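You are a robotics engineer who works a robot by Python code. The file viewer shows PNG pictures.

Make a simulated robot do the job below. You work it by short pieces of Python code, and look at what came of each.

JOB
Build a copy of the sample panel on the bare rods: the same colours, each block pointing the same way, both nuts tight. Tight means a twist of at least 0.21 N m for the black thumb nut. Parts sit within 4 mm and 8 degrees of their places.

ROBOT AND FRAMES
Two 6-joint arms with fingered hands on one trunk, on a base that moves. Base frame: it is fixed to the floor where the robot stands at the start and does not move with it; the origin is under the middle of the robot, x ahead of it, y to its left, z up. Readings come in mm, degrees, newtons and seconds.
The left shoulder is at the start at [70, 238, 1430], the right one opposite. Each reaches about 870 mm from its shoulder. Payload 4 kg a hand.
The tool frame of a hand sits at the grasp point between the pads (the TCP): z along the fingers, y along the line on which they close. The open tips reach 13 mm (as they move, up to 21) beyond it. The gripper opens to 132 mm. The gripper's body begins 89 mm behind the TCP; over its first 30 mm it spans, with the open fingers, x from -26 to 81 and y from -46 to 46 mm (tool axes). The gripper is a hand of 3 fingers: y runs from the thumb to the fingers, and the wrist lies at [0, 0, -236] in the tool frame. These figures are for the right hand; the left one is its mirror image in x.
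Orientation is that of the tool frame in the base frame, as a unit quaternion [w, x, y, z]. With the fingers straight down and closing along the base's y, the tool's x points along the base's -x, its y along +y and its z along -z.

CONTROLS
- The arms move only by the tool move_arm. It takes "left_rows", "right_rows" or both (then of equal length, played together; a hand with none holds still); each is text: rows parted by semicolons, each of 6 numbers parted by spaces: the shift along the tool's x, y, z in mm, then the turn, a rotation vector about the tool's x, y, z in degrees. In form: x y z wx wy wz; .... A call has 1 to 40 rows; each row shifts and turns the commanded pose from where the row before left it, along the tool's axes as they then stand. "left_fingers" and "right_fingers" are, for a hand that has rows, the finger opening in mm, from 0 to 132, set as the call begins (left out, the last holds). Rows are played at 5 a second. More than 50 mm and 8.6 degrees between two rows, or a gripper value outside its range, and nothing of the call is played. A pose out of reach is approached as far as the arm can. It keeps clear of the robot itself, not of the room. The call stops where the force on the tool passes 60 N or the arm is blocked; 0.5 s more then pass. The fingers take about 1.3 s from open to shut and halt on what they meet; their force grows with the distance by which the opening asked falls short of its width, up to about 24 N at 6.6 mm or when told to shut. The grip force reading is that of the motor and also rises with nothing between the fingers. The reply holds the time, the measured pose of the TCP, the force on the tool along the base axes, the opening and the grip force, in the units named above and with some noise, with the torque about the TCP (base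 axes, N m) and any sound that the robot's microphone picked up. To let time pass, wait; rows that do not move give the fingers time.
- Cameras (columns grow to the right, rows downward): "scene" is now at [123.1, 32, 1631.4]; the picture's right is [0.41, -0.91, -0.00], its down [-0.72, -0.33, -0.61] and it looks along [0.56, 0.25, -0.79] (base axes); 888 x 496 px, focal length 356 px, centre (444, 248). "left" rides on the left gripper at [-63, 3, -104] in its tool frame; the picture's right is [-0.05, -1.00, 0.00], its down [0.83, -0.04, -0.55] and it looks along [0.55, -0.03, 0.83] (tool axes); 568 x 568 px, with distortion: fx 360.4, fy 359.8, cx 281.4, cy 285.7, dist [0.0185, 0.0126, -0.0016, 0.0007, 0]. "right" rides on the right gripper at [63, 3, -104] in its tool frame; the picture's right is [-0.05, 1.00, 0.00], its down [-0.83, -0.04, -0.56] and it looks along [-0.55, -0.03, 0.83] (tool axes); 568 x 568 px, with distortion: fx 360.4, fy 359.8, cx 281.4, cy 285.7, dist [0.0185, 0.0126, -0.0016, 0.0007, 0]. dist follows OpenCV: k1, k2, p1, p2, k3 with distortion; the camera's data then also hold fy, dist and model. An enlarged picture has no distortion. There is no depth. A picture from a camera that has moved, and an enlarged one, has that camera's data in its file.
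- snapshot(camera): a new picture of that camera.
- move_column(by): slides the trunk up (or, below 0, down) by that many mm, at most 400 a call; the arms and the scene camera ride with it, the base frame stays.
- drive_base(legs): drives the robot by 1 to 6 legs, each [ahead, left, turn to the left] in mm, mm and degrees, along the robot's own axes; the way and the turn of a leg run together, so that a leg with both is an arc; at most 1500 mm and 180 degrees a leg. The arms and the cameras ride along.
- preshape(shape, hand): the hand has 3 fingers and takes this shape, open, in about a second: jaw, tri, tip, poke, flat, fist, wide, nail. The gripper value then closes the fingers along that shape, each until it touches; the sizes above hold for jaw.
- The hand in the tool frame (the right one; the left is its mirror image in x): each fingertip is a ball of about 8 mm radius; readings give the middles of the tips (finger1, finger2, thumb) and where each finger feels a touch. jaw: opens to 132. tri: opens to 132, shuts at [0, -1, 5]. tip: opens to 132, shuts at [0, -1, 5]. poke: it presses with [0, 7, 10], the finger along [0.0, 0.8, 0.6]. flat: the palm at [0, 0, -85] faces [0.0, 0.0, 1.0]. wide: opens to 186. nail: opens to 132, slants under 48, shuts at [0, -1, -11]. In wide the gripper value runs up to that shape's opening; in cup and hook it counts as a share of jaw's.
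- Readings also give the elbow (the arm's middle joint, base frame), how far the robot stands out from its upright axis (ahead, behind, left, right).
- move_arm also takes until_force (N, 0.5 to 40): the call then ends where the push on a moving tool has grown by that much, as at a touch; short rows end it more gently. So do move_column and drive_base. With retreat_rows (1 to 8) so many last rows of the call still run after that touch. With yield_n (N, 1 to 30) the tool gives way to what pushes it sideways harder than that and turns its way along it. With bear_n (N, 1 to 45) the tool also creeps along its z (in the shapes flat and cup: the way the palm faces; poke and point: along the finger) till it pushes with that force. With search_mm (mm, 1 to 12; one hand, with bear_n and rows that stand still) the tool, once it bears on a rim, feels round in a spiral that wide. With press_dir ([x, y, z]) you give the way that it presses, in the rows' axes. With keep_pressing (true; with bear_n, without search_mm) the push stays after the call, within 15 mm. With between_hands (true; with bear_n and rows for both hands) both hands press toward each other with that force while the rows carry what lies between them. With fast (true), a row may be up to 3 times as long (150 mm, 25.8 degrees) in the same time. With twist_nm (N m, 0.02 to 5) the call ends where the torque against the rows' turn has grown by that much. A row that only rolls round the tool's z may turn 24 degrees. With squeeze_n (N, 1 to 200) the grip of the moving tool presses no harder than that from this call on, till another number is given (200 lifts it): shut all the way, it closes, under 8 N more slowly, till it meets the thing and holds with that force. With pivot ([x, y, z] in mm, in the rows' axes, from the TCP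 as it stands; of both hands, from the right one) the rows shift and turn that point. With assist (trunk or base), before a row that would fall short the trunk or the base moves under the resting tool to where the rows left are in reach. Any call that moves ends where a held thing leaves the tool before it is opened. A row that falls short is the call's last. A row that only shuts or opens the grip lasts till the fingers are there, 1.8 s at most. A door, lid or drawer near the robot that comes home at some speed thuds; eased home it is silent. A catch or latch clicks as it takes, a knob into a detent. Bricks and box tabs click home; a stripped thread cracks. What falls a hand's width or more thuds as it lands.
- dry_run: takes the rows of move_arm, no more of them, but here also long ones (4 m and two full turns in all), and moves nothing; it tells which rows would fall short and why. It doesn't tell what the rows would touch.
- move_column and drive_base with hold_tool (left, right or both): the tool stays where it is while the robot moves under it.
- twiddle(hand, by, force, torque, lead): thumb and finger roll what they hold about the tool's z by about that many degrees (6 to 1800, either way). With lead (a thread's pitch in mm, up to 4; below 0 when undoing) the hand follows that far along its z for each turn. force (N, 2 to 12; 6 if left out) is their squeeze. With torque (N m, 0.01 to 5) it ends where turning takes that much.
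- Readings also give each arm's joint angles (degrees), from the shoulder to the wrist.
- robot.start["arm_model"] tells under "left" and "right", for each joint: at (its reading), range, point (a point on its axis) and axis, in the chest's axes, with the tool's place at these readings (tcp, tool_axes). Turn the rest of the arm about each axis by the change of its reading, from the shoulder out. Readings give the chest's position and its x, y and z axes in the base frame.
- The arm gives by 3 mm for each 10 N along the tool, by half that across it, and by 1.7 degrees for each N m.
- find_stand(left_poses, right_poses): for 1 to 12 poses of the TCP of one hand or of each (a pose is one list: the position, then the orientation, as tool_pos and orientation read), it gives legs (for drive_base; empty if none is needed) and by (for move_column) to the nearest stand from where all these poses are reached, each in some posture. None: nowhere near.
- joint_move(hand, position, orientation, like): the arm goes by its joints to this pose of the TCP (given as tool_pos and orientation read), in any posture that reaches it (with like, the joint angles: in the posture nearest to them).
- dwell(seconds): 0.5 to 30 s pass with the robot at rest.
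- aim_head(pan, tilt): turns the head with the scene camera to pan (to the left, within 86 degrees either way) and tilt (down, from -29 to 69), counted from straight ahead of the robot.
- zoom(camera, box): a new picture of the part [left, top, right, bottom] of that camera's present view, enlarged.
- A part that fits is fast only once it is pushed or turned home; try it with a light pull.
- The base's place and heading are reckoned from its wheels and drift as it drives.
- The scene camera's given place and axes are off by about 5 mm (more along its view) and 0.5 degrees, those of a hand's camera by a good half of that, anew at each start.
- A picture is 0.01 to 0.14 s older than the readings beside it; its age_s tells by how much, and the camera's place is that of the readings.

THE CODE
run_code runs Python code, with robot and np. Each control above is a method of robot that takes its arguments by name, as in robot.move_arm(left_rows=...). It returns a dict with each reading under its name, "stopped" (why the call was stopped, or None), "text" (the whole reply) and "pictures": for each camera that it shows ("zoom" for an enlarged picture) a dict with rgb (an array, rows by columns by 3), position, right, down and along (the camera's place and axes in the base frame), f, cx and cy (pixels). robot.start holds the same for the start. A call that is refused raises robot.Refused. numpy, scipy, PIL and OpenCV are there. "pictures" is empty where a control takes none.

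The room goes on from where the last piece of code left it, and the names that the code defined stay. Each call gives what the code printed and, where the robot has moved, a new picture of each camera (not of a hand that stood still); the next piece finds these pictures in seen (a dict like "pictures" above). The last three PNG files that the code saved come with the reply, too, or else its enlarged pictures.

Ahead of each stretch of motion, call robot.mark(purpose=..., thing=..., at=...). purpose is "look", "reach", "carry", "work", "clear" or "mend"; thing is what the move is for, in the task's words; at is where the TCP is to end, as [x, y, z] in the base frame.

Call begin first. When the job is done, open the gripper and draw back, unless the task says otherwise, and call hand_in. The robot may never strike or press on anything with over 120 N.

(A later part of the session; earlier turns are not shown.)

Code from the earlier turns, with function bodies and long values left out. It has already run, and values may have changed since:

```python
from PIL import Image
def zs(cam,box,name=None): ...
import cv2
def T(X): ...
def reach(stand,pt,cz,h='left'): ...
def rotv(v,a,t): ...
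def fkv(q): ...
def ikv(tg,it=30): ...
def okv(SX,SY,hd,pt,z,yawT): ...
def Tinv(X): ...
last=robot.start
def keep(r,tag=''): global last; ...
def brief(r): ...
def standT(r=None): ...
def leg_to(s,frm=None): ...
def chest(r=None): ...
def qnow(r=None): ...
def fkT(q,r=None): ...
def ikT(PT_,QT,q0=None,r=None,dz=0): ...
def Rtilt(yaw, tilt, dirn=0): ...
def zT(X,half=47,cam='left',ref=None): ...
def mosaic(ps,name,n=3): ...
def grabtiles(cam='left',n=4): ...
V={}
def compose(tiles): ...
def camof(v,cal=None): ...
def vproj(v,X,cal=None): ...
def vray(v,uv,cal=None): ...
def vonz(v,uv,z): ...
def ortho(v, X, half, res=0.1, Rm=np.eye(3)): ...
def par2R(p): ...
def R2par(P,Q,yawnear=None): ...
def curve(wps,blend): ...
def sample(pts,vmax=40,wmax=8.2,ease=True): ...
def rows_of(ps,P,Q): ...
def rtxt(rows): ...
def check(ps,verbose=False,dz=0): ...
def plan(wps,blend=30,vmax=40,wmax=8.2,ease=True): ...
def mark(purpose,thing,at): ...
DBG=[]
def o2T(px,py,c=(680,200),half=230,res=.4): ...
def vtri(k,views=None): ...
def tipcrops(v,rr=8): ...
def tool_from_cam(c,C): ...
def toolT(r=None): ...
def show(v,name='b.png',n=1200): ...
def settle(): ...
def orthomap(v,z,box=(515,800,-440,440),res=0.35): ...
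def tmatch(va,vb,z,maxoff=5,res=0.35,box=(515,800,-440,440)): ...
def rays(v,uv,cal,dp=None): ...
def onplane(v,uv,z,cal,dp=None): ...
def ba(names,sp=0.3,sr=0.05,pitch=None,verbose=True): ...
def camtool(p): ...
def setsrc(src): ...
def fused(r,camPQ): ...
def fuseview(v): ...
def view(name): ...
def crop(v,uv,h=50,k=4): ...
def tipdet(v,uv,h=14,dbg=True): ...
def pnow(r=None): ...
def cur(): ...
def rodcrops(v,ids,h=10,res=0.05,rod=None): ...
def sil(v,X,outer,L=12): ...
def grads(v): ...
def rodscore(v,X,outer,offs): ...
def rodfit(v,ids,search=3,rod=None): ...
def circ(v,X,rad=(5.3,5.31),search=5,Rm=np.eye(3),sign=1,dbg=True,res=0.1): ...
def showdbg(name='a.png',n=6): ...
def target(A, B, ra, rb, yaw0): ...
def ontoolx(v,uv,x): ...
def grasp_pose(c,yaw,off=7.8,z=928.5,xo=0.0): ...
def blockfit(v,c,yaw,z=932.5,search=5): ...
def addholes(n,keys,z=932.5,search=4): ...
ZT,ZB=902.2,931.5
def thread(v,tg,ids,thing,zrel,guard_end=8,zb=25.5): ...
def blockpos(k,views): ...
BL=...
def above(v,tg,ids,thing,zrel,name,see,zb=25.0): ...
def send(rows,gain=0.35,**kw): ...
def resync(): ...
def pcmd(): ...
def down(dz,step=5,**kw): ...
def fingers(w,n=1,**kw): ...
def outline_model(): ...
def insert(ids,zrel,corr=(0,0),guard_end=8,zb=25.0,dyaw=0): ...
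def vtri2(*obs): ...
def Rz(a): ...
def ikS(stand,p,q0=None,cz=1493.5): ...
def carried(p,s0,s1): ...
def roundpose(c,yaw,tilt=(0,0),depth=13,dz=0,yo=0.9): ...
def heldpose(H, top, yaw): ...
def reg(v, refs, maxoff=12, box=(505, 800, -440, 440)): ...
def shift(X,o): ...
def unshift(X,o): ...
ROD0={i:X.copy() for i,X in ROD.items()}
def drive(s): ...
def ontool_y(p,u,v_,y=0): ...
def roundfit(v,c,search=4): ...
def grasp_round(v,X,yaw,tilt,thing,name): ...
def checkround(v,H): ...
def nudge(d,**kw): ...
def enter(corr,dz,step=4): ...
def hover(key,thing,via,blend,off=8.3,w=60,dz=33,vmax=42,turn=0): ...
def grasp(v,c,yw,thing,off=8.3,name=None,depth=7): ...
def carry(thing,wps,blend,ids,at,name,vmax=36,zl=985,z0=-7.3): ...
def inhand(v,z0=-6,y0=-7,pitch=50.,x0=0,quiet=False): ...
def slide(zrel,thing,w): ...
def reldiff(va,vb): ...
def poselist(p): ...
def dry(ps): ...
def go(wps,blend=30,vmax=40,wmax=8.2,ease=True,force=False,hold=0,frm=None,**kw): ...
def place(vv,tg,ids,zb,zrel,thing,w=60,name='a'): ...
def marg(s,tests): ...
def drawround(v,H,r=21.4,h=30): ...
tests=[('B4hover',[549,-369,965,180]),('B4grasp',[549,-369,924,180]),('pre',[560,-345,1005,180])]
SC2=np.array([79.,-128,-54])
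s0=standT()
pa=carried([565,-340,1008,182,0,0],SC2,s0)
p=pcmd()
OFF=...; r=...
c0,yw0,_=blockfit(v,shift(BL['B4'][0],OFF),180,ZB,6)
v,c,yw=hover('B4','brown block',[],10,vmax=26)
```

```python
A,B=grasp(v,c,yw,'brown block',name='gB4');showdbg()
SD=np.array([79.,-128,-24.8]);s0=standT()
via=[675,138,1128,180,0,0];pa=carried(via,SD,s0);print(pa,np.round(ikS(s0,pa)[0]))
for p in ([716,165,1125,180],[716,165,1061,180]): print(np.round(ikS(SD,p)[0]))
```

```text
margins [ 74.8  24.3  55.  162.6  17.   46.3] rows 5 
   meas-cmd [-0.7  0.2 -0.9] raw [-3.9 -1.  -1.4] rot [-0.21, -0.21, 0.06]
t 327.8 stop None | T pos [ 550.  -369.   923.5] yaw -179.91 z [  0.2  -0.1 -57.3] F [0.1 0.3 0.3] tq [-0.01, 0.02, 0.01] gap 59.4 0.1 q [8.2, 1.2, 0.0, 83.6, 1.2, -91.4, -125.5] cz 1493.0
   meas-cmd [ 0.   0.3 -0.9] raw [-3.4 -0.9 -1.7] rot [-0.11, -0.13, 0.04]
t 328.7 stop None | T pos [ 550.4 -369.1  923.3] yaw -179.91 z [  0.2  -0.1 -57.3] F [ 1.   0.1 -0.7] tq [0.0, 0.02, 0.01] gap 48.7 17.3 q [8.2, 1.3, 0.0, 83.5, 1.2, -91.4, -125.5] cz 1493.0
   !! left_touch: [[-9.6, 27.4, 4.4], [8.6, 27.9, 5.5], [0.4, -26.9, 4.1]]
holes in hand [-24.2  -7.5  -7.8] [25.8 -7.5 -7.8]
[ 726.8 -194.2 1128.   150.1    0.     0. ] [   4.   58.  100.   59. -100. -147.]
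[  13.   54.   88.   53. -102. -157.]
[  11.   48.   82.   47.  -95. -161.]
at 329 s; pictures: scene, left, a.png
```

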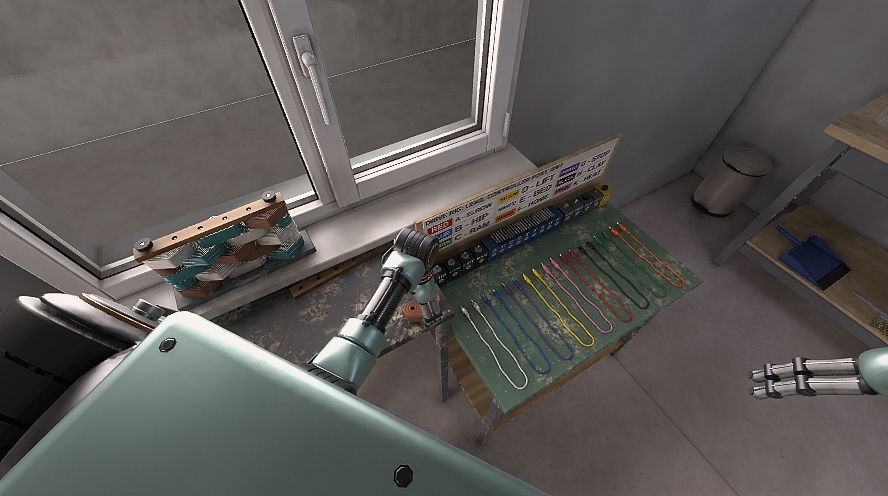

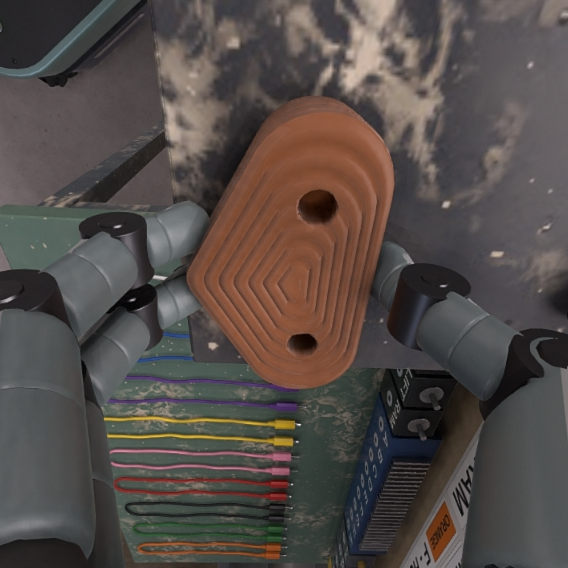

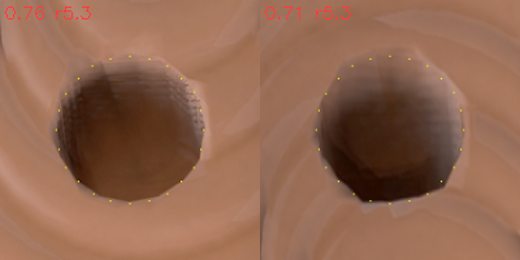

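```python
via=[675,138,1132,180,0,0];pa=carried(via,SD,standT());p=pcmd()
mark('carry','brown block',[716.5,164,1061.5])
r=go([[p[0],p[1],985,p[3],0,0],list(pa)],blend=30,vmax=36)
if not r['stopped']:
    vb=view('bar2');vb['off']=OFF.copy();A1,B1=inhand(vb,z0=-7.3);show(vb,'c.png',1100)
    r=drive(SD)
    v=view('h17');OFF=reg(v,['v1','v2','v3','a3','h5'],12);v['off']=OFF.copy();ROD={i:shift(X,OFF) for i,X in ROD0.items()}
    A2,B2=inhand(v,z0=(A1[2]+B1[2])/2);rf=rodfit(v,[5,6]);showdbg();show(v,'b.png',1100)
```

```text
margins [ 70.   24.4  40.9 103.5   6.   25.4] rows 11 
   meas-cmd [ 1.7  1.1 -0.1] raw [-2.8  1.4 -1.3] rot [-0.04, 0.05, 0.38]
t 332.1 stop None | T pos [ 728.2 -193.8 1131.7] yaw 150.48 z [  0.    0.  -57.3] F [ 0.3 -0.7 -1.8] tq [0.01, -0.01, 0.03] gap 47.9 16.8 q [3.5, 60.1, 0.0, 100.4, 61.1, -98.5, -145.8] cz 1493.3
   !! left_touch: [[-9.2, 26.7, 4.7], [9.5, 28.6, 4.6], [-0.4, -27.7, 4.0]]
holes in hand [-23.9  -7.5  -6.9] [26.1 -7.5 -6.9]
leg [ 1.4  0.7 29.9]
t 334.1 stop None | T pos [ 678.7  127.3 1131. ] yaw 179.52 z [ -0.2   0.  -57.3] F [ 0.5  0.4 -3.1] tq [-0.04, 0.04, 0.03] gap 48.5 17.4 q [3.6, 60.1, 0.0, 100.4, 61.1, -98.6, -145.9] cz 1494.5
stand [  84.3 -132.8  -25.6]
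   !! left_touch: [[-8.7, 26.4, 5.0], [9.0, 27.6, 5.2], [-0.2, -27.3, 3.0]]
reg [3.11, -5.95, -0.54] n 122 of 124 sd [0.4 0.2] at [607.3  20. ]
holes in hand [-23.9  -7.7  -6.9] [26.1 -7.6 -6.9]
rod 5 [ 726.6  188.4 1080.9] d [0.2, 0.35] score 0.30
rod 6 [ 725.8  138.8 1098.3] d [-0.1, 0.7] score 0.32
at 334 s; pictures: scene, right, left, c.png, a.png, b.png
```

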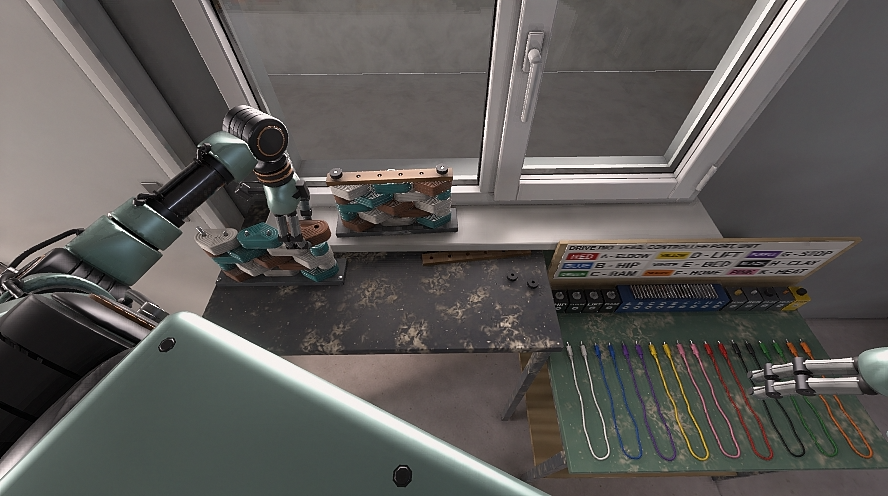

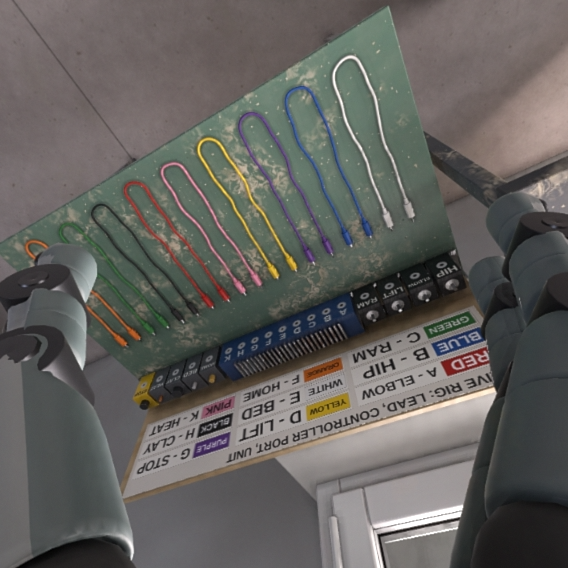

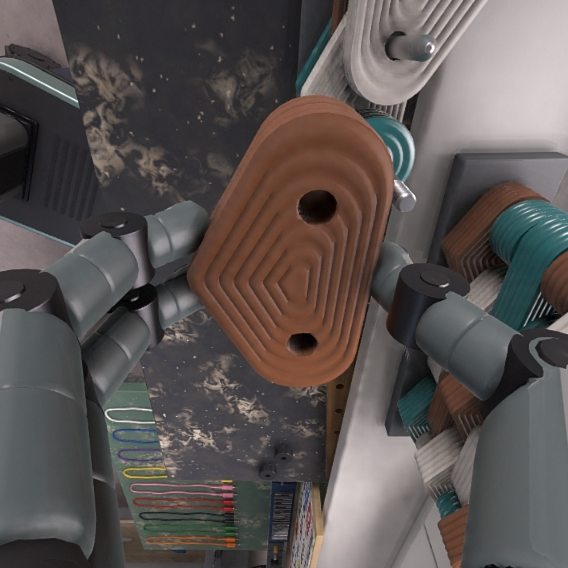

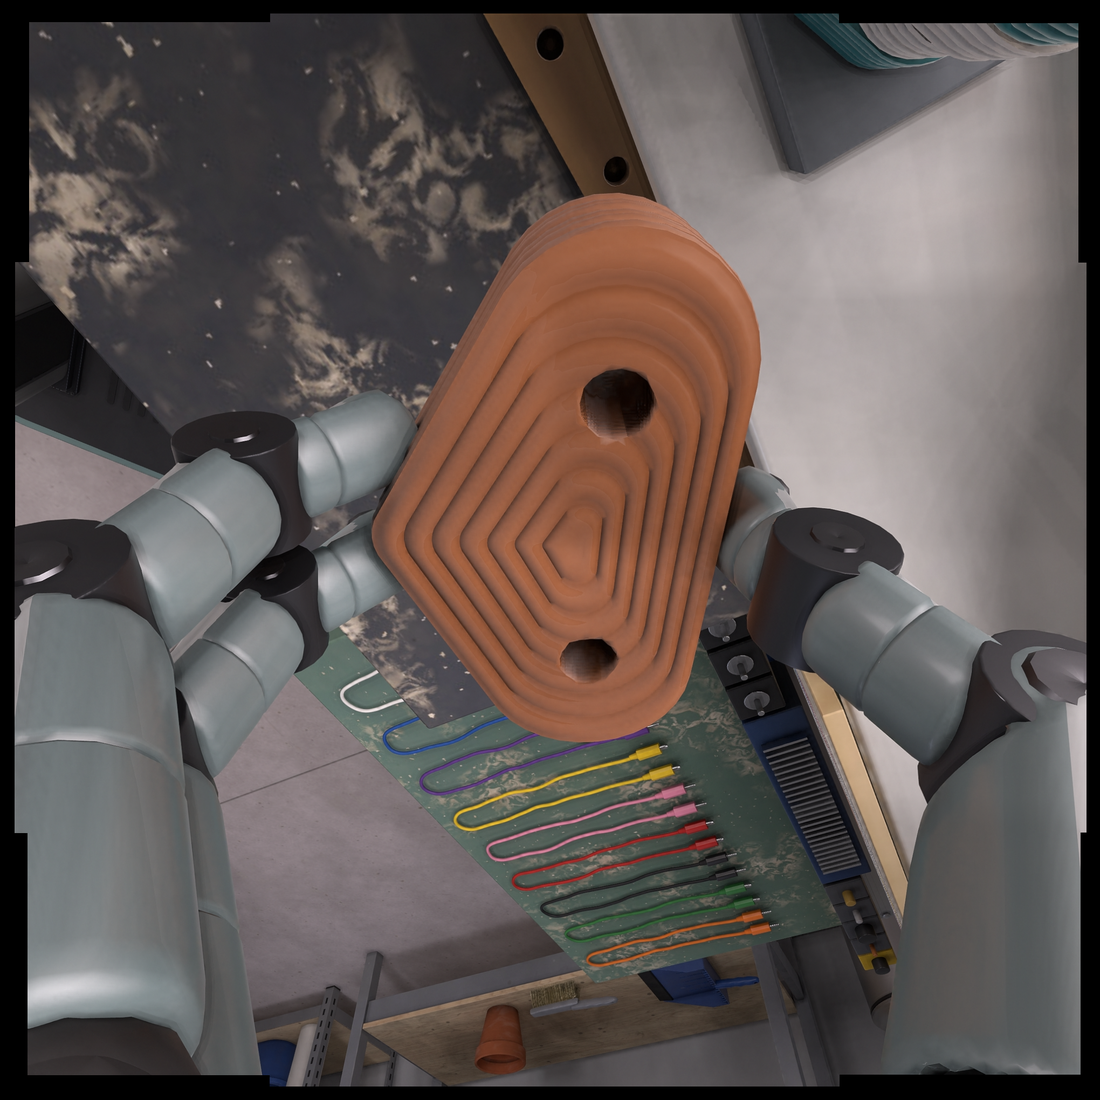

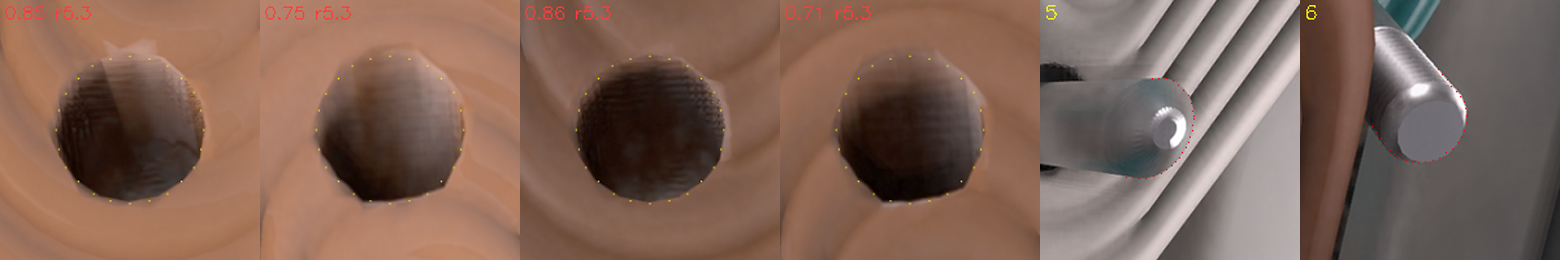

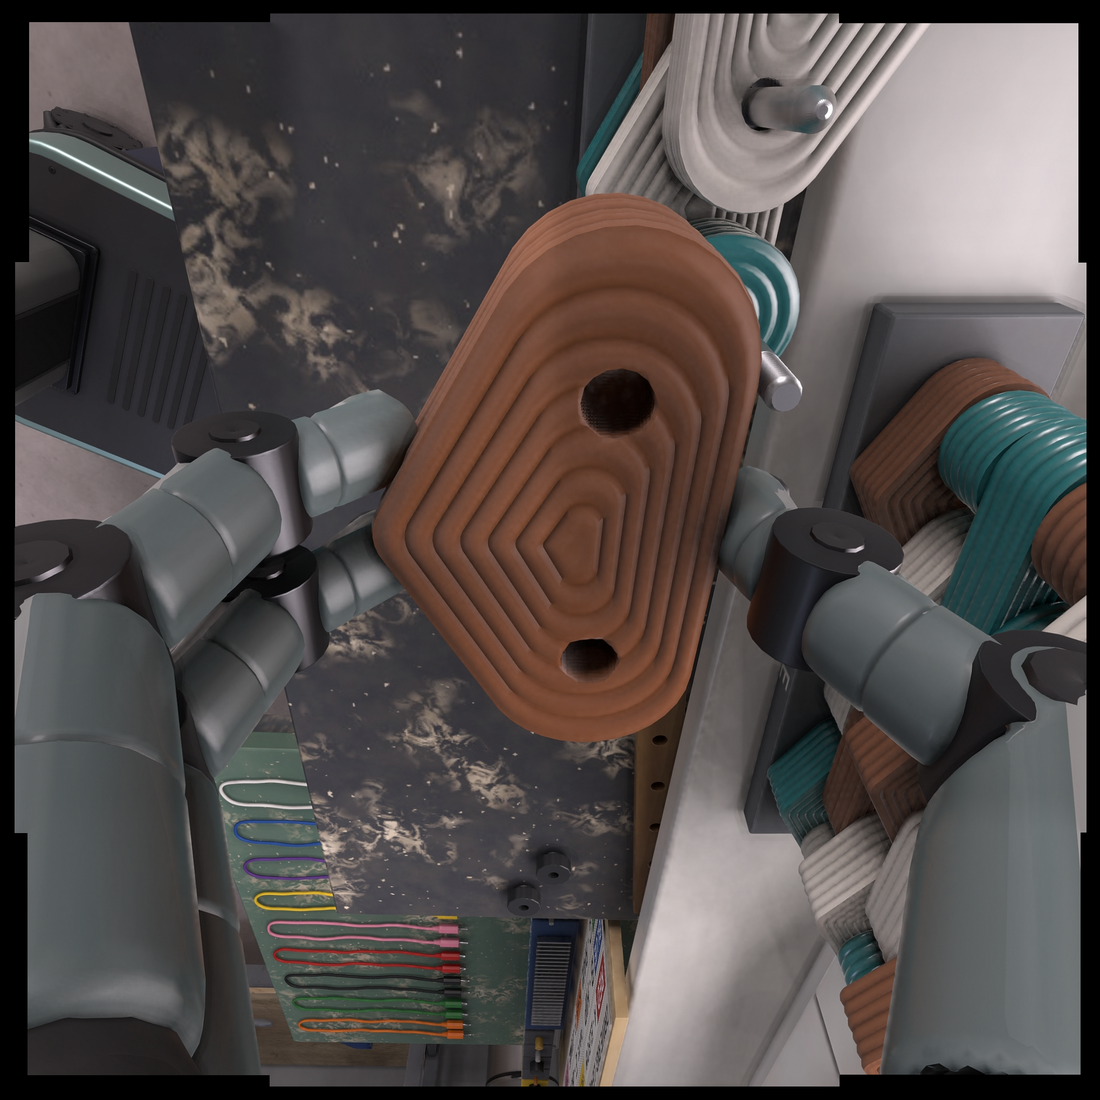

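```python
d=np.mean([rf[i]-ROD[i] for i in (5,6)],0);print(d)
tg=target(A2,B2,ROD[5]+d,ROD[6]+d,180);print(tg)
r=place(v,tg,[5,6],22.6,1061.6,'brown block',name='a17')
```

```text
[0.1 0.5 0. ]
(np.float64(718.5685522875707), np.float64(164.8047504988092), np.float64(179.45554997682882))
margins [ 71.4  79.2  46.2 104.3  14.9  14.5] rows 4 
   meas-cmd [-0.9  0.7 -1. ] raw [-5.1 -0.1 -2.3] rot [-0.05, 0.17, 0.06]
t 335.5 stop None | T pos [ 717.9  164.9 1124.4] yaw 179.52 z [ -0.3  -0.  -57.3] F [-0.6 -0.8 -2.3] tq [0.0, -0.03, -0.01] gap 48.5 16.8 q [10.3, 57.2, 0.0, 87.8, 57.0, -99.1, -156.8] cz 1493.2
   !! left_touch: [[-8.6, 27.2, 5.0], [9.1, 27.9, 4.8], [-0.5, -27.0, 3.9]]
texture 80 [-0.2  0.5] [0.4 0.3]
offset above the rods [-0.8  0.3]
   meas-cmd [ 0.9  1.  -0.6] raw [-3.7  0.4 -2.3] rot [-0.08, 0.01, 0.02]
t 337.7 stop None | T pos [ 720.6  166.8 1092.9] yaw 179.52 z [ -0.1  -0.1 -57.3] F [ 0.1 -0.  -0.6] tq [0.01, -0.02, 0.0] gap 48.5 17.7 q [10.0, 53.5, 0.0, 84.6, 52.9, -96.7, -159.4] cz 1493.2
   !! left_touch: [[-9.7, 26.6, 5.6], [9.1, 28.1, 5.2], [0.5, -27.2, 4.3]]
   meas-cmd [0.8 0.5 0.6] raw [-3.8 -0.  -1.1] rot [-0.08, -0.06, -0.01]
t 338.6 stop None | T pos [ 720.5  164.9 1070.1] yaw 179.52 z [ -0.1  -0.1 -57.3] F [-0.1 -0.2 -2.3] tq [0.0, 0.02, 0.0] gap 48.5 16.9 q [9.6, 51.1, 0.0, 82.5, 50.4, -94.7, -160.8] cz 1493.2
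   !! left_touch: [[-9.3, 28.0, 4.7], [8.8, 27.6, 5.0], [0.3, -26.5, 3.8]]
   meas-cmd [0.5 1.3 0.4] raw [-4.1  0.9 -1.3] rot [-0.08, 0.07, -0.01]
t 339.6 stop None | T pos [ 721.8  166.2 1061.5] yaw 179.52 z [ -0.3  -0.  -57.3] F [-1.  -1.8 -1.4] tq [-0.03, 0.03, 0.03] gap 48.5 16.9 q [9.5, 50.3, 0.0, 81.4, 49.6, -93.8, -161.6] cz 1493.3
   !! left_touch: [[-9.6, 26.1, 5.5], [8.4, 28.2, 4.8], [-0.3, -26.8, 3.4]]
   meas-cmd [0.7 1.2 0.2] raw [-3.9  0.8 -1.4] rot [0.0, 0.0, 0.02]
t 340.8 stop None | T pos [ 722.1  166.  1061.4] yaw 179.52 z [ -0.2   0.  -57.3] F [-0.4  0.  -0.3] tq [0.0, 0.0, 0.01] gap 59.2 0.1 q [9.6, 50.2, 0.0, 81.3, 49.4, -93.9, -161.6] cz 1493.2
at 341 s; pictures: scene, left, a.png
```

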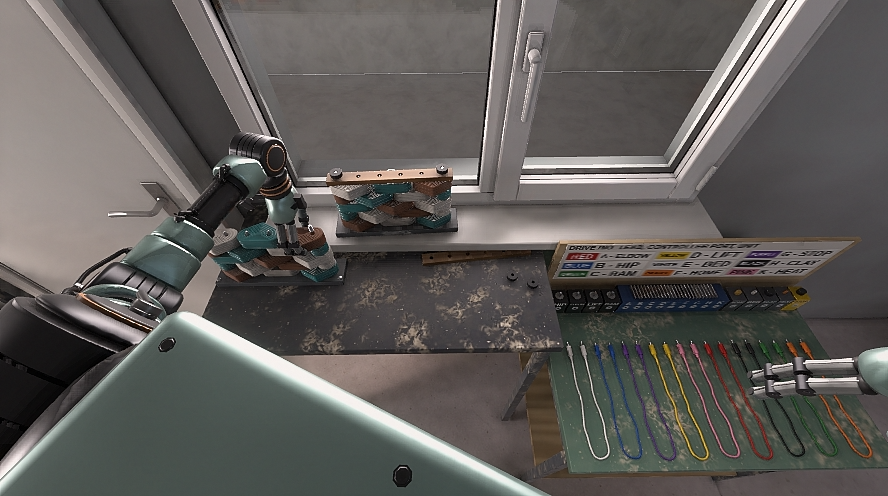

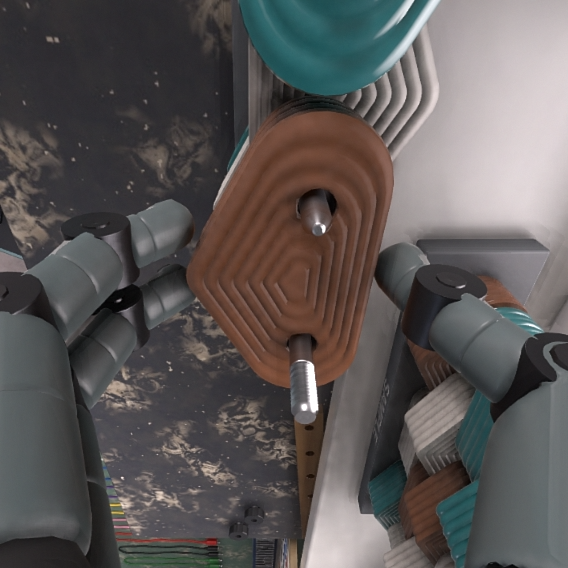

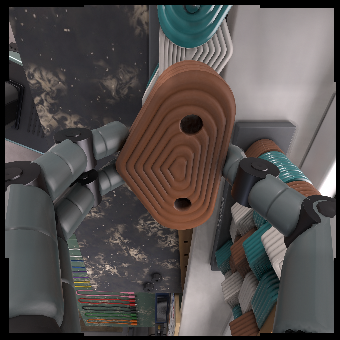

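```python
v=view('k17');v['off']=OFF.copy();show(v,'a.png',1300)
p1=zs('left',[260,320,360,440]);
Image.fromarray(p1['rgb']).save('b.png')
ims=[]
for n in ['bar1','bar2','pT3','pBr','q2','pB3']:
    vv=V[n];o=vv.get('off',np.zeros(3))
    im=ortho(vv,shift([765,-245,915],o),170,0.25)[440:920]
    im=(255*(im/255.)**0.7).astype(np.uint8);cv2.putText(im,n,(5,20),0,0.7,(255,255,0),2);ims.append(im[100:380])
Image.fromarray(np.vstack(ims)).save('c.png')
```

```text
at 341 s; pictures: a.png, b.png, c.png
```

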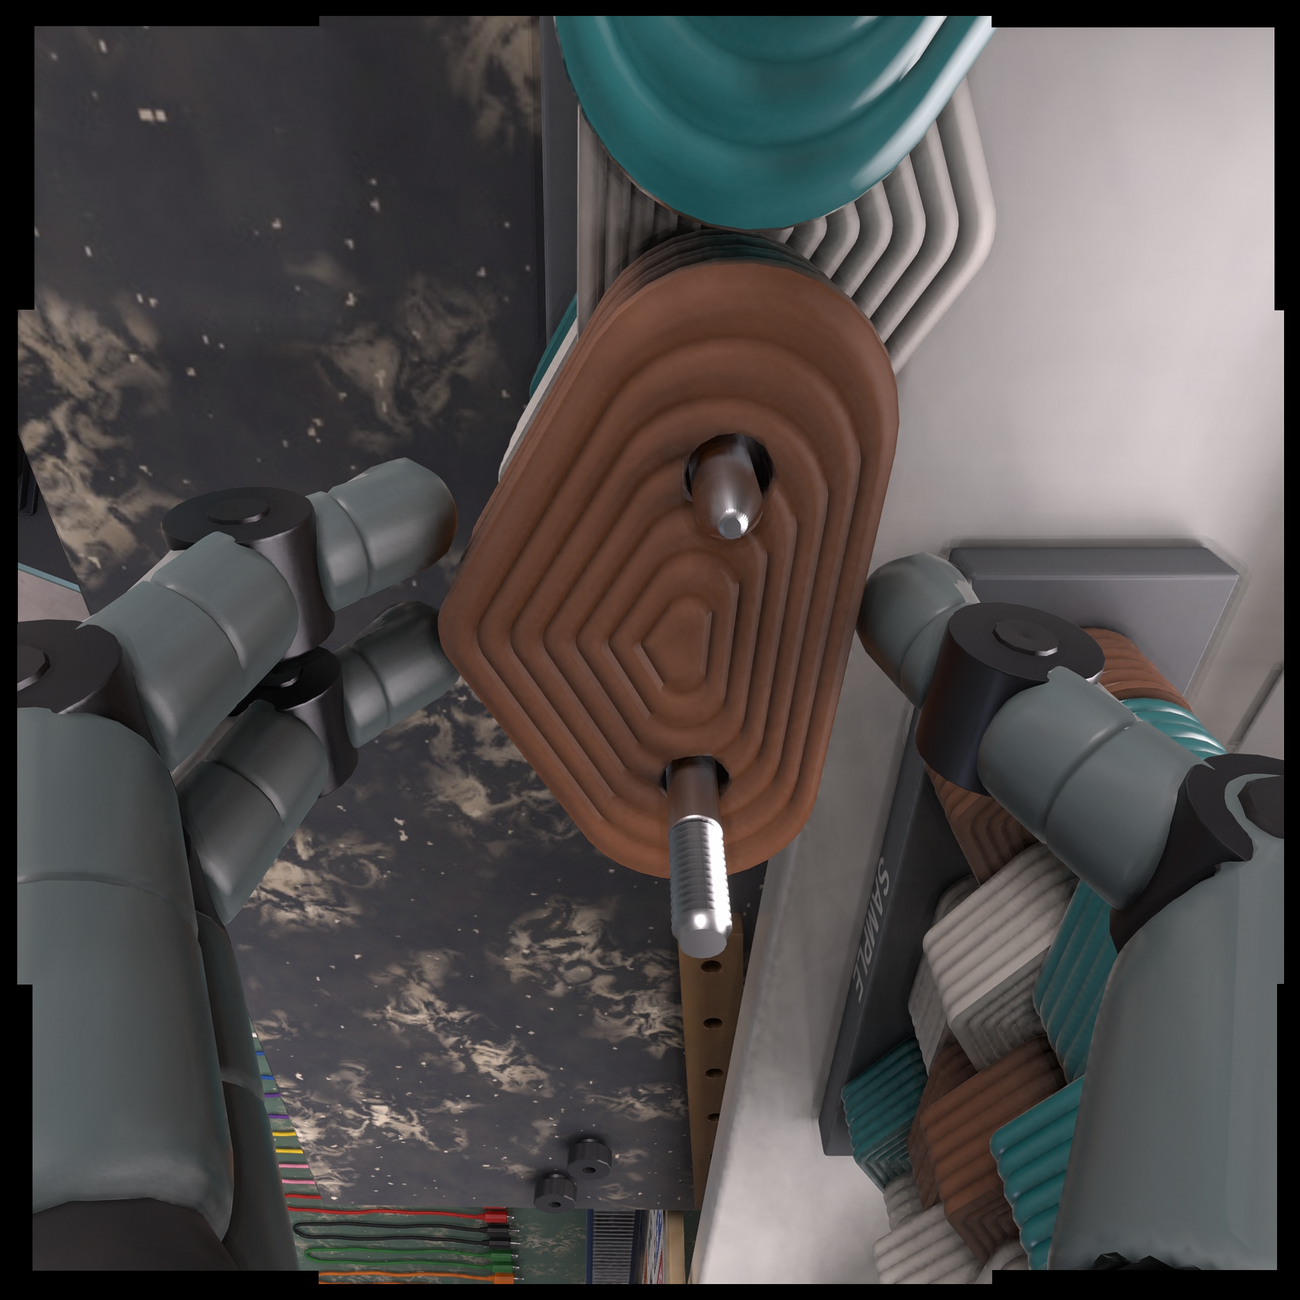

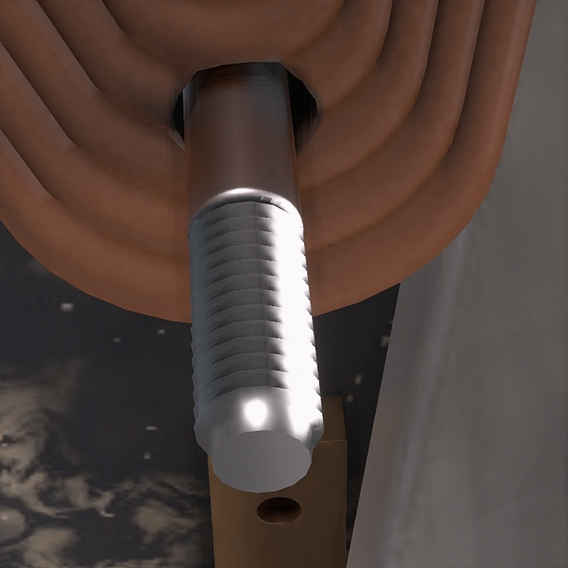

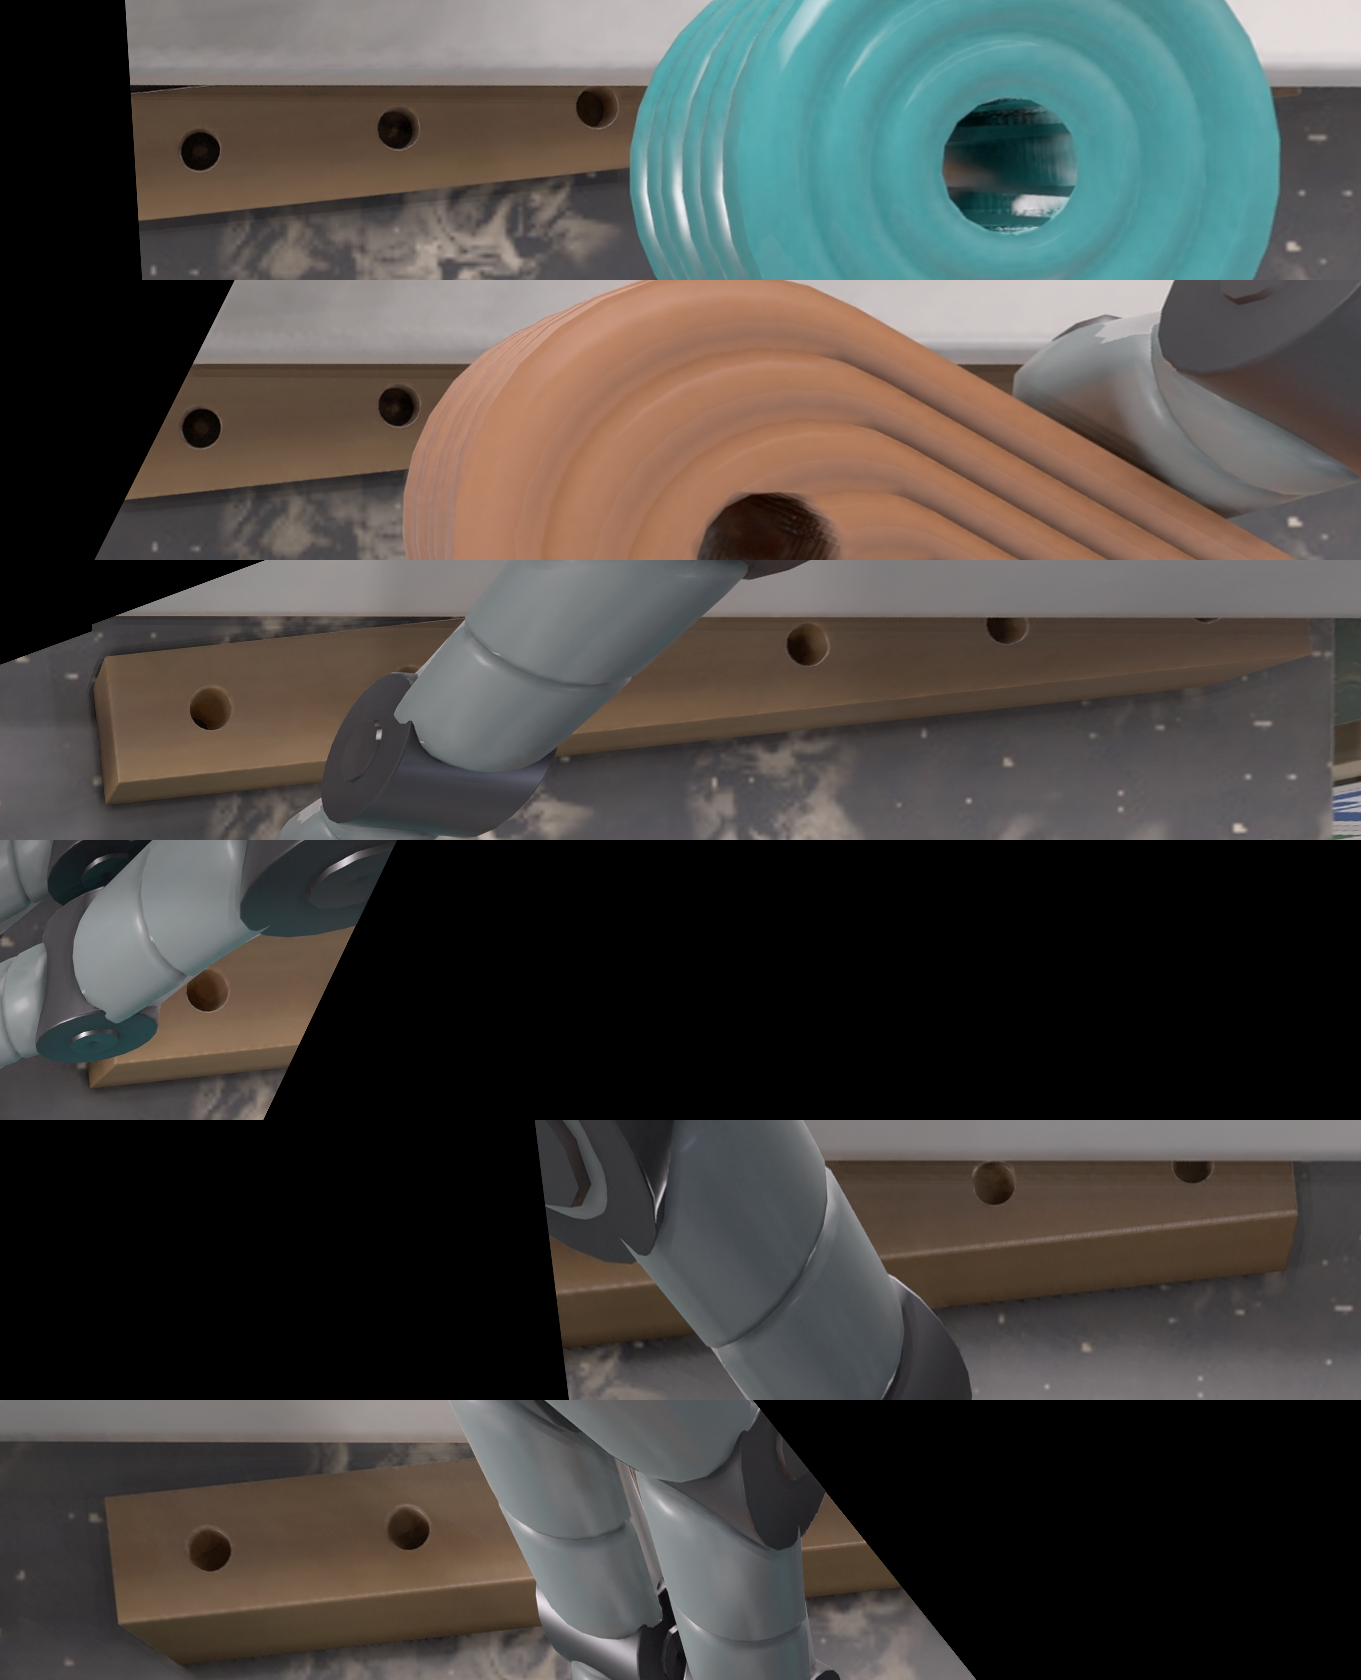

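```python
DBG.clear()
u=np.array([0.107,-0.994,0]);H1=np.array([762.5,-126,915.])
obs={}
for n,ids in [('bar1',[0,1,2]),('bar2',[0,1]),('pT3',[0,3]),('q2',[4]),('pB3',[0,1]),('k17',[1,2]),('gT3',[0])]:
    vv=V[n];o=vv.get('off',np.zeros(3))
    for i in ids:
        uv,s,rr,X=circ(vv,shift(H1+50*i*u,o),rad=(4.7,5.6),search=5)
        print(n,i,unshift(X,o),round(rr,2),round(s,2),'cam',camof(vv)[0]);obs.setdefault(i,[]).append((n,uv))
showdbg('a.png',7)
# sill lower edge
for n in ['bar1','bar2','pT3','pB3','q2','k17','h17']:
    vv=V[n];o=vv.get('off',np.zeros(3));Ys={'q2':-390,'k17':-140,'h17':-230}.get(n,-135)
    xs=np.arange(765,805,0.1);pts=np.array([shift([x,Ys,915],o) for x in xs]);uv=vproj(vv,pts).astype(np.float32)
    g=cv2.remap(cv2.GaussianBlur(vv['rgb'],(0,0),1),uv[None,:,0],uv[None,:,1],cv2.INTER_LINEAR)[0,:,2].astype(float)
    k=np.argmax(np.convolve(np.gradient(g),np.ones(5),'same'));c=unshift(camof(vv)[0],o)
    print(n,'edge at z915 X=%.1f'%xs[k],'cam',c,'X at z=920,925,930:',[round(xs[k]+(c[0]-xs[k])*(z-915)/(c[2]-915),1) for z in (920,925,930,940)])
```

```text
bar1 0 [ 762.1 -125.   915. ] 4.85 1.11 cam [ 747.  -134.8 1231.8]
bar1 1 [ 767.9 -174.4  915. ] 5.15 0.88 cam [ 747.  -134.8 1231.8]
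bar1 2 [ 773.4 -224.   915. ] 5.15 0.88 cam [ 747.  -134.8 1231.8]
bar2 0 [ 763.  -125.2  915. ] 4.85 1.15 cam [ 754.3 -138.4 1232.2]
bar2 1 [ 768.7 -174.6  915. ] 5.15 0.91 cam [ 754.3 -138.4 1232.2]
pT3 0 [ 762.8 -127.6  915. ] 5.15 0.87 cam [ 672.6  -62.4 1066.6]
pT3 3 [ 778.8 -276.7  915. ] 5.0 0.74 cam [ 672.6  -62.4 1066.6]
q2 4 [ 784.3 -323.3  915. ] 5.15 0.63 cam [ 559.6 -352.8 1100.2]
pB3 0 [ 762.5 -127.4  915. ] 5.15 0.85 cam [ 611.2 -299.3 1065.9]
pB3 1 [ 767.7 -177.1  915. ] 5.0 0.83 cam [ 611.2 -299.3 1065.9]
k17 1 [ 768.5 -171.8  915. ] 5.0 0.69 cam [ 715.8  226.6 1162.2]
k17 2 [ 774.1 -221.4  915. ] 5.0 0.62 cam [ 715.8  226.6 1162.2]
gT3 0 [ 762.6 -127.4  915. ] 5.15 0.9 cam [ 673.4  -60.1 1023.7]
bar1 edge at z915 X=778.6 cam [ 746.5 -134.2 1231.8] X at z=920,925,930: [np.float64(778.1), np.float64(777.6), np.float64(777.1), np.float64(776.1)]
bar2 edge at z915 X=779.2 cam [ 754.4 -138.7 1232.2] X at z=920,925,930: [np.float64(778.8), np.float64(778.4), np.float64(778.0), np.float64(777.2)]
pT3 edge at z915 X=786.1 cam [ 672.6  -62.4 1066.6] X at z=920,925,930: [np.float64(782.4), np.float64(778.6), np.float64(774.9), np.float64(767.4)]
pB3 edge at z915 X=789.6 cam [ 611.2 -299.3 1065.9] X at z=920,925,930: [np.float64(783.7), np.float64(777.8), np.float64(771.9), np.float64(760.1)]
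q2 edge at z915 X=790.2 cam [ 559.6 -352.7 1100.2] X at z=920,925,930: [np.float64(784.0), np.float64(777.7), np.float64(771.5), np.float64(759.1)]
k17 edge at z915 X=781.4 cam [ 713.   232.5 1162.2] X at z=920,925,930: [np.float64(780.0), np.float64(778.6), np.float64(777.3), np.float64(774.5)]
h17 edge at z915 X=781.7 cam [ 671.8  194.1 1232.6] X at z=920,925,930: [np.float64(780.0), np.float64(778.2), np.float64(776.5), np.float64(773.0)]
at 341 s; pictures: a.png
```

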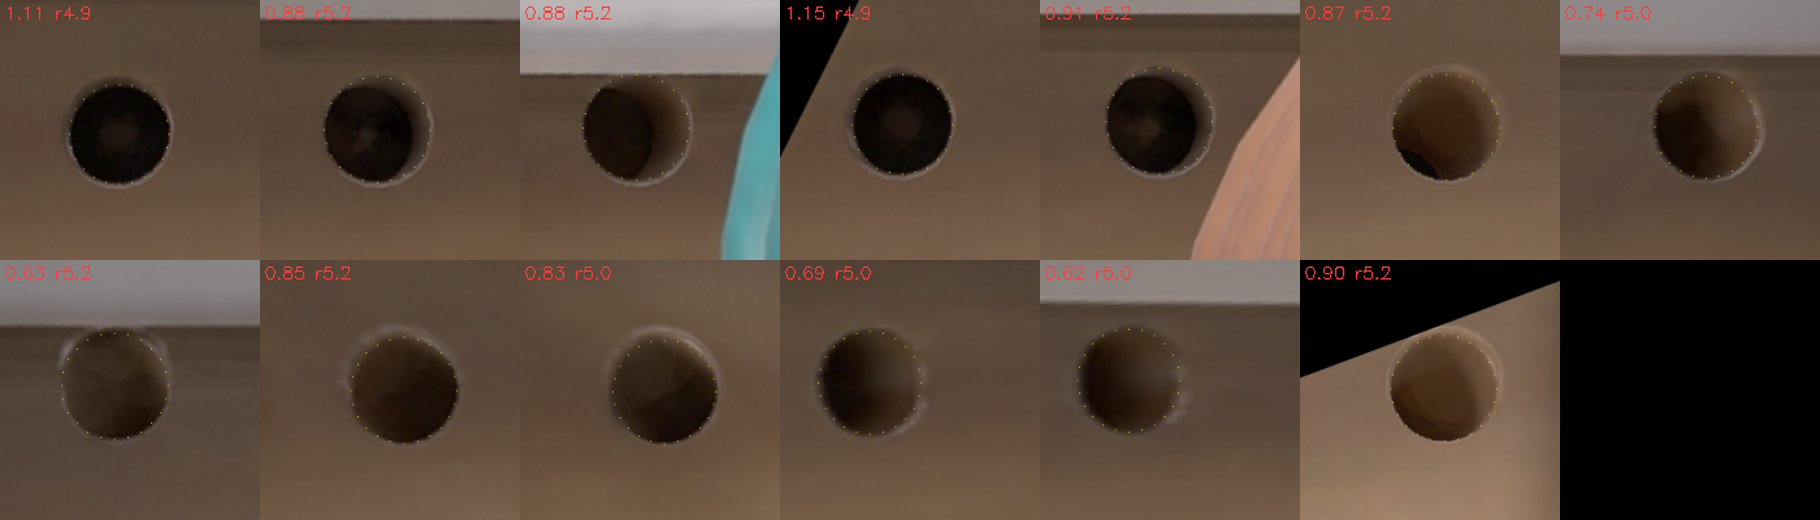

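```python
print([k for k in last.keys() if k.startswith('left')])
print(last['text'][:1500])
s=standT()
for p in ([752,-148,927,264,6,0],[752,-148,965,264,6,0],[682,-20,927,264,6,0],[706,-120,916,186,0,0],[706,-120,916,366,0,0],[726,264,1110,180,0,0],[726,264,1110,360,0,0],[690,264,1120,360,0,0],[680,200,1120,360,0,0],[680,200,1120,180,0,0]):
    q,e,el,wr=ikS(s,p);print(p,np.round(q).tolist(),round(e,1),np.round(el),np.round(wr))
print([ (j['range']) for j in robot.start['arm_model']['left']['joints']] if 'joints' in robot.start['arm_model']['left'] else robot.start['arm_model']['left'])
Image.fromarray(np.zeros((8,8,3),np.uint8)).save('a.png')
```

```text
['left_tool_pos', 'left_orientation', 'left_ft_force', 'left_mean force', 'left_torque', 'left_finger_gap', 'left_grip_force', 'left_shape', 'left_fingertips', 'left_joint angles', 'left_elbow', "left joints allow a turn about the tool's z of"]
time: 340.8
left_tool_pos: [623.9, 399.7, 1061.4]
left_orientation: [0.001, 0.815, -0.579, -0.001]
left_ft_force: [-0.4, -0.1, -0.3]
left_mean force: [-0.35, -0.55, -0.05]
left_torque: [0.0, 0.0, 0.01]
left_finger_gap: 59.2
left_grip_force: 0.1
left_shape: jaw
left_fingertips: [[-11.5, 38.0, 4.9], [12.6, 38.3, 5.3], [-0.2, -38.6, 4.2]]
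left_joint angles: [9.6, 50.2, 0.0, 81.3, 49.4, -93.9, -161.6]
left_elbow: [302.1, 370.7, 1299.1]
right_tool_pos: [492.8, -497.5, 1224.6]
right_orientation: [-0.001, 0.05, 0.999, 0.0]
right_ft_force: [0.9, -0.6, 0.0]
right_mean force: [0.23, 0.38, 0.27]
right_torque: [0.01, 0.01, 0.0]
right_finger_gap: 131.7
right_grip_force: 0.1
right_shape: jaw
right_fingertips: [[11.9, 73.3, 5.1], [-12.3, 74.2, 5.5], [0.2, -74.6, 3.3]]
right_joint angles: [-28.0, 136.6, 0.0, 121.8, -63.8, 42.5, 122.3]
right_elbow: [277.5, -573.5, 1687.0]
left joints allow a turn about the tool's z of: [10.0, -330.0]
trunk travel left (down, up): [-939.0, 1.0]
robot x, y, heading: [124.1, -96.6, -6.0]
stands out: [519.0, 270.0, 625.0, 535.0]
chest position: [124.8, -96.3, 1493.2]
chest axes: [[0.9948, -0.1019, -0.0021], [0.1019, 0.9948, -0.0003], [0.0021, 0.0001, 1.0]]
head pan, tilt: [24.3, 52.3]
[752, -148, 927, 264, 6, 0] [35.0, 2.0, 44.0, -1.0, -74.0, -71.0] 0.0 [ 448.  -25. 1249.] [ 727. -148. 1162.]
[752, -148, 965, 264, 6, 0] [33.0, 3.0, 55.0, -0.0, -82.0, -72.0] 0.0 [ 440.  -20. 1242.] [ 727. -148. 1200.]
[682, -20, 927, 264, 6, 0] [9.0, 15.0, 80.0, 13.0, -84.0, -73.0] 0.0 [ 364.   95. 1194.] [ 657.  -20. 1162.]
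[706, -120, 916, 186, 0, 0] [27.0, 4.0, 55.0, 4.0, -82.0, -151.0] 0.0 [ 421.   -0. 1224.] [ 706. -120. 1152.]
[706, -120, 916, 366, 0, 0] [27.0, 4.0, 55.0, 4.0, -82.0, 29.0] 0.0 [ 421.   -0. 1224.] [ 706. -120. 1152.]
[726, 264, 1110, 180, 0, 0] [2.0, 68.0, 76.0, 68.0, -87.0, -167.0] 0.0 [ 413.  307. 1376.] [ 726.  264. 1346.]
[726, 264, 1110, 360, 0, 0] [2.0, 68.0, 76.0, 68.0, -87.0, 13.0] 0.0 [ 413.  307. 1376.] [ 726.  264. 1346.]
[690, 264, 1120, 360, 0, 0] [-8.0, 75.0, 86.0, 75.0, -82.0, 22.0] 16.7 [ 404.  324. 1406.] [ 703.  236. 1348.]
[680, 200, 1120, 360, 0, 0] [-18.0, 84.0, 96.0, 82.0, -73.0, 32.0] 0.1 [ 409.  333. 1452.] [ 680.  200. 1356.]
[680, 200, 1120, 180, 0, 0] [-18.0, 84.0, 96.0, 82.0, -73.0, -148.0] 0.1 [ 409.  333. 1453.] [ 680.  200. 1356.]
{'at': [13.79, 104.86, 0.0, 141.79, -70.06, 87.23, -40.54], 'range': [[-66.0, 170.0], [-23.0, 147.0], [0.0, 0.0], [2.0, 144.0], [-164.0, 164.0], [-115.0, 115.0], [-172.0, 172.0]], 'point': [[67.5, 167.6, 0.6], [67.5, 237.4, 0.6], [61.6, 330.4, 24.5], [76.8, 547.3, 87.6], [164.0, 488.5, 93.1], [303.2, 325.6, 83.0], [303.3, 325.6, 28.0]], 'axis': [[0.0, -1.0, -0.0002], [0.9707, 0.0, 0.2401], [0.0, 0.0, 0.0], [0.2321, 0.2566, -0.9382], [-0.6489, 0.7594, 0.0472], [0.7603, 0.6495, 0.0023], [-0.0025, -0.0006, 1.0]], 'slides': [False, False, False, False, False, False, False], 'tcp': [303.7, 325.7, -153.4], 'tool_axes': [[-1.0, 0.0006, -0.0025], [0.0006, 1.0, 0.0006], [0.0025, 0.0006, -1.0]]}
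at 341 s; pictures: a.png
```

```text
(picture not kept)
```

```python
OB=OFF.copy()
th=shift([757.5,-111,923],OB);ff=shift([762.5,-188,923],OB)
tips=np.array([[-12,38.2,5],[12,38.2,5],[0,-38.6,4.1]])
best=None
for yw in np.arange(255,275,0.1):
    Q=par2R([0,0,0,yw,6,0]);d_=Q@(tips[1]-tips[2]);e=abs(np.arctan2(d_[0],-d_[1])-np.arctan2((ff-th)[0],-(ff-th)[1]))
    if best is None or e<best[0]: best=(e,yw,Q)
_,YD,Q=best;PD=th-Q@tips[2];print(YD,PD,[PD+Q@t for t in tips])
p=pcmd()
mark('reach','top bar',PD)
r=go([[p[0],p[1],1132,p[3],0,0],[712,40,1112,208,1,0],[732,-125,1010,252,5,0],[PD[0]-8,PD[1],958,YD,6,0]],blend=16,vmax=42)
v=view('pbar');o=reg(v,['bar1','bar2','pT3','pB3','far1'],12);v['off']=o.copy();show(v,'b.png',1100)
DBG.clear()
for i in (0,1):
    X=circ(v,shift(H1+50*i*u,OB),rad=(5.15,5.16),search=7)[3];print(i,X,X-shift([762.5,-125,915]+50*i*np.array([.11,-.994,0]),OB))
showdbg();print(R2par(v['P'],v['Q']))
```

```text
264.1999999999995 [ 752.7 -155.7  926.7] [array([ 737.5, -192.4,  920. ]), array([ 761.2, -194.9,  922.5]), array([ 757. , -117.2,  923. ])]
margins [ 76.1  24.7  50.7 108.2   4.4  11.9] rows 13 
   meas-cmd [ 1.1 -0.7  0.1] raw [-0.1 -0.8 -1.1] rot [-0.09, -0.03, 0.33]
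t 343.9 stop None | T pos [ 745.5 -156.8  956.9] yaw -95.41 z [  6.  -0. -57.] F [ 0.1 -0.   0.8] tq [0.0, 0.02, -0.03] gap 59.8 0.0 q [33.5, 1.9, 0.0, 53.1, -0.9, -81.0, -70.8] cz 1493.4
reg [0.12, -4.46, -0.12] n 56 of 98 sd [0.4 0.2] at [ 722.3 -156.8]
0 [ 762.1 -129.6  915. ] [0.2 1.7 0. ]
1 [ 767.2 -179.2  915. ] [0.3 1.8 0. ]
[ 745.8 -156.3  958.1  264.5    6.    -0.1]
at 344 s; pictures: scene, left, b.png, a.png
```

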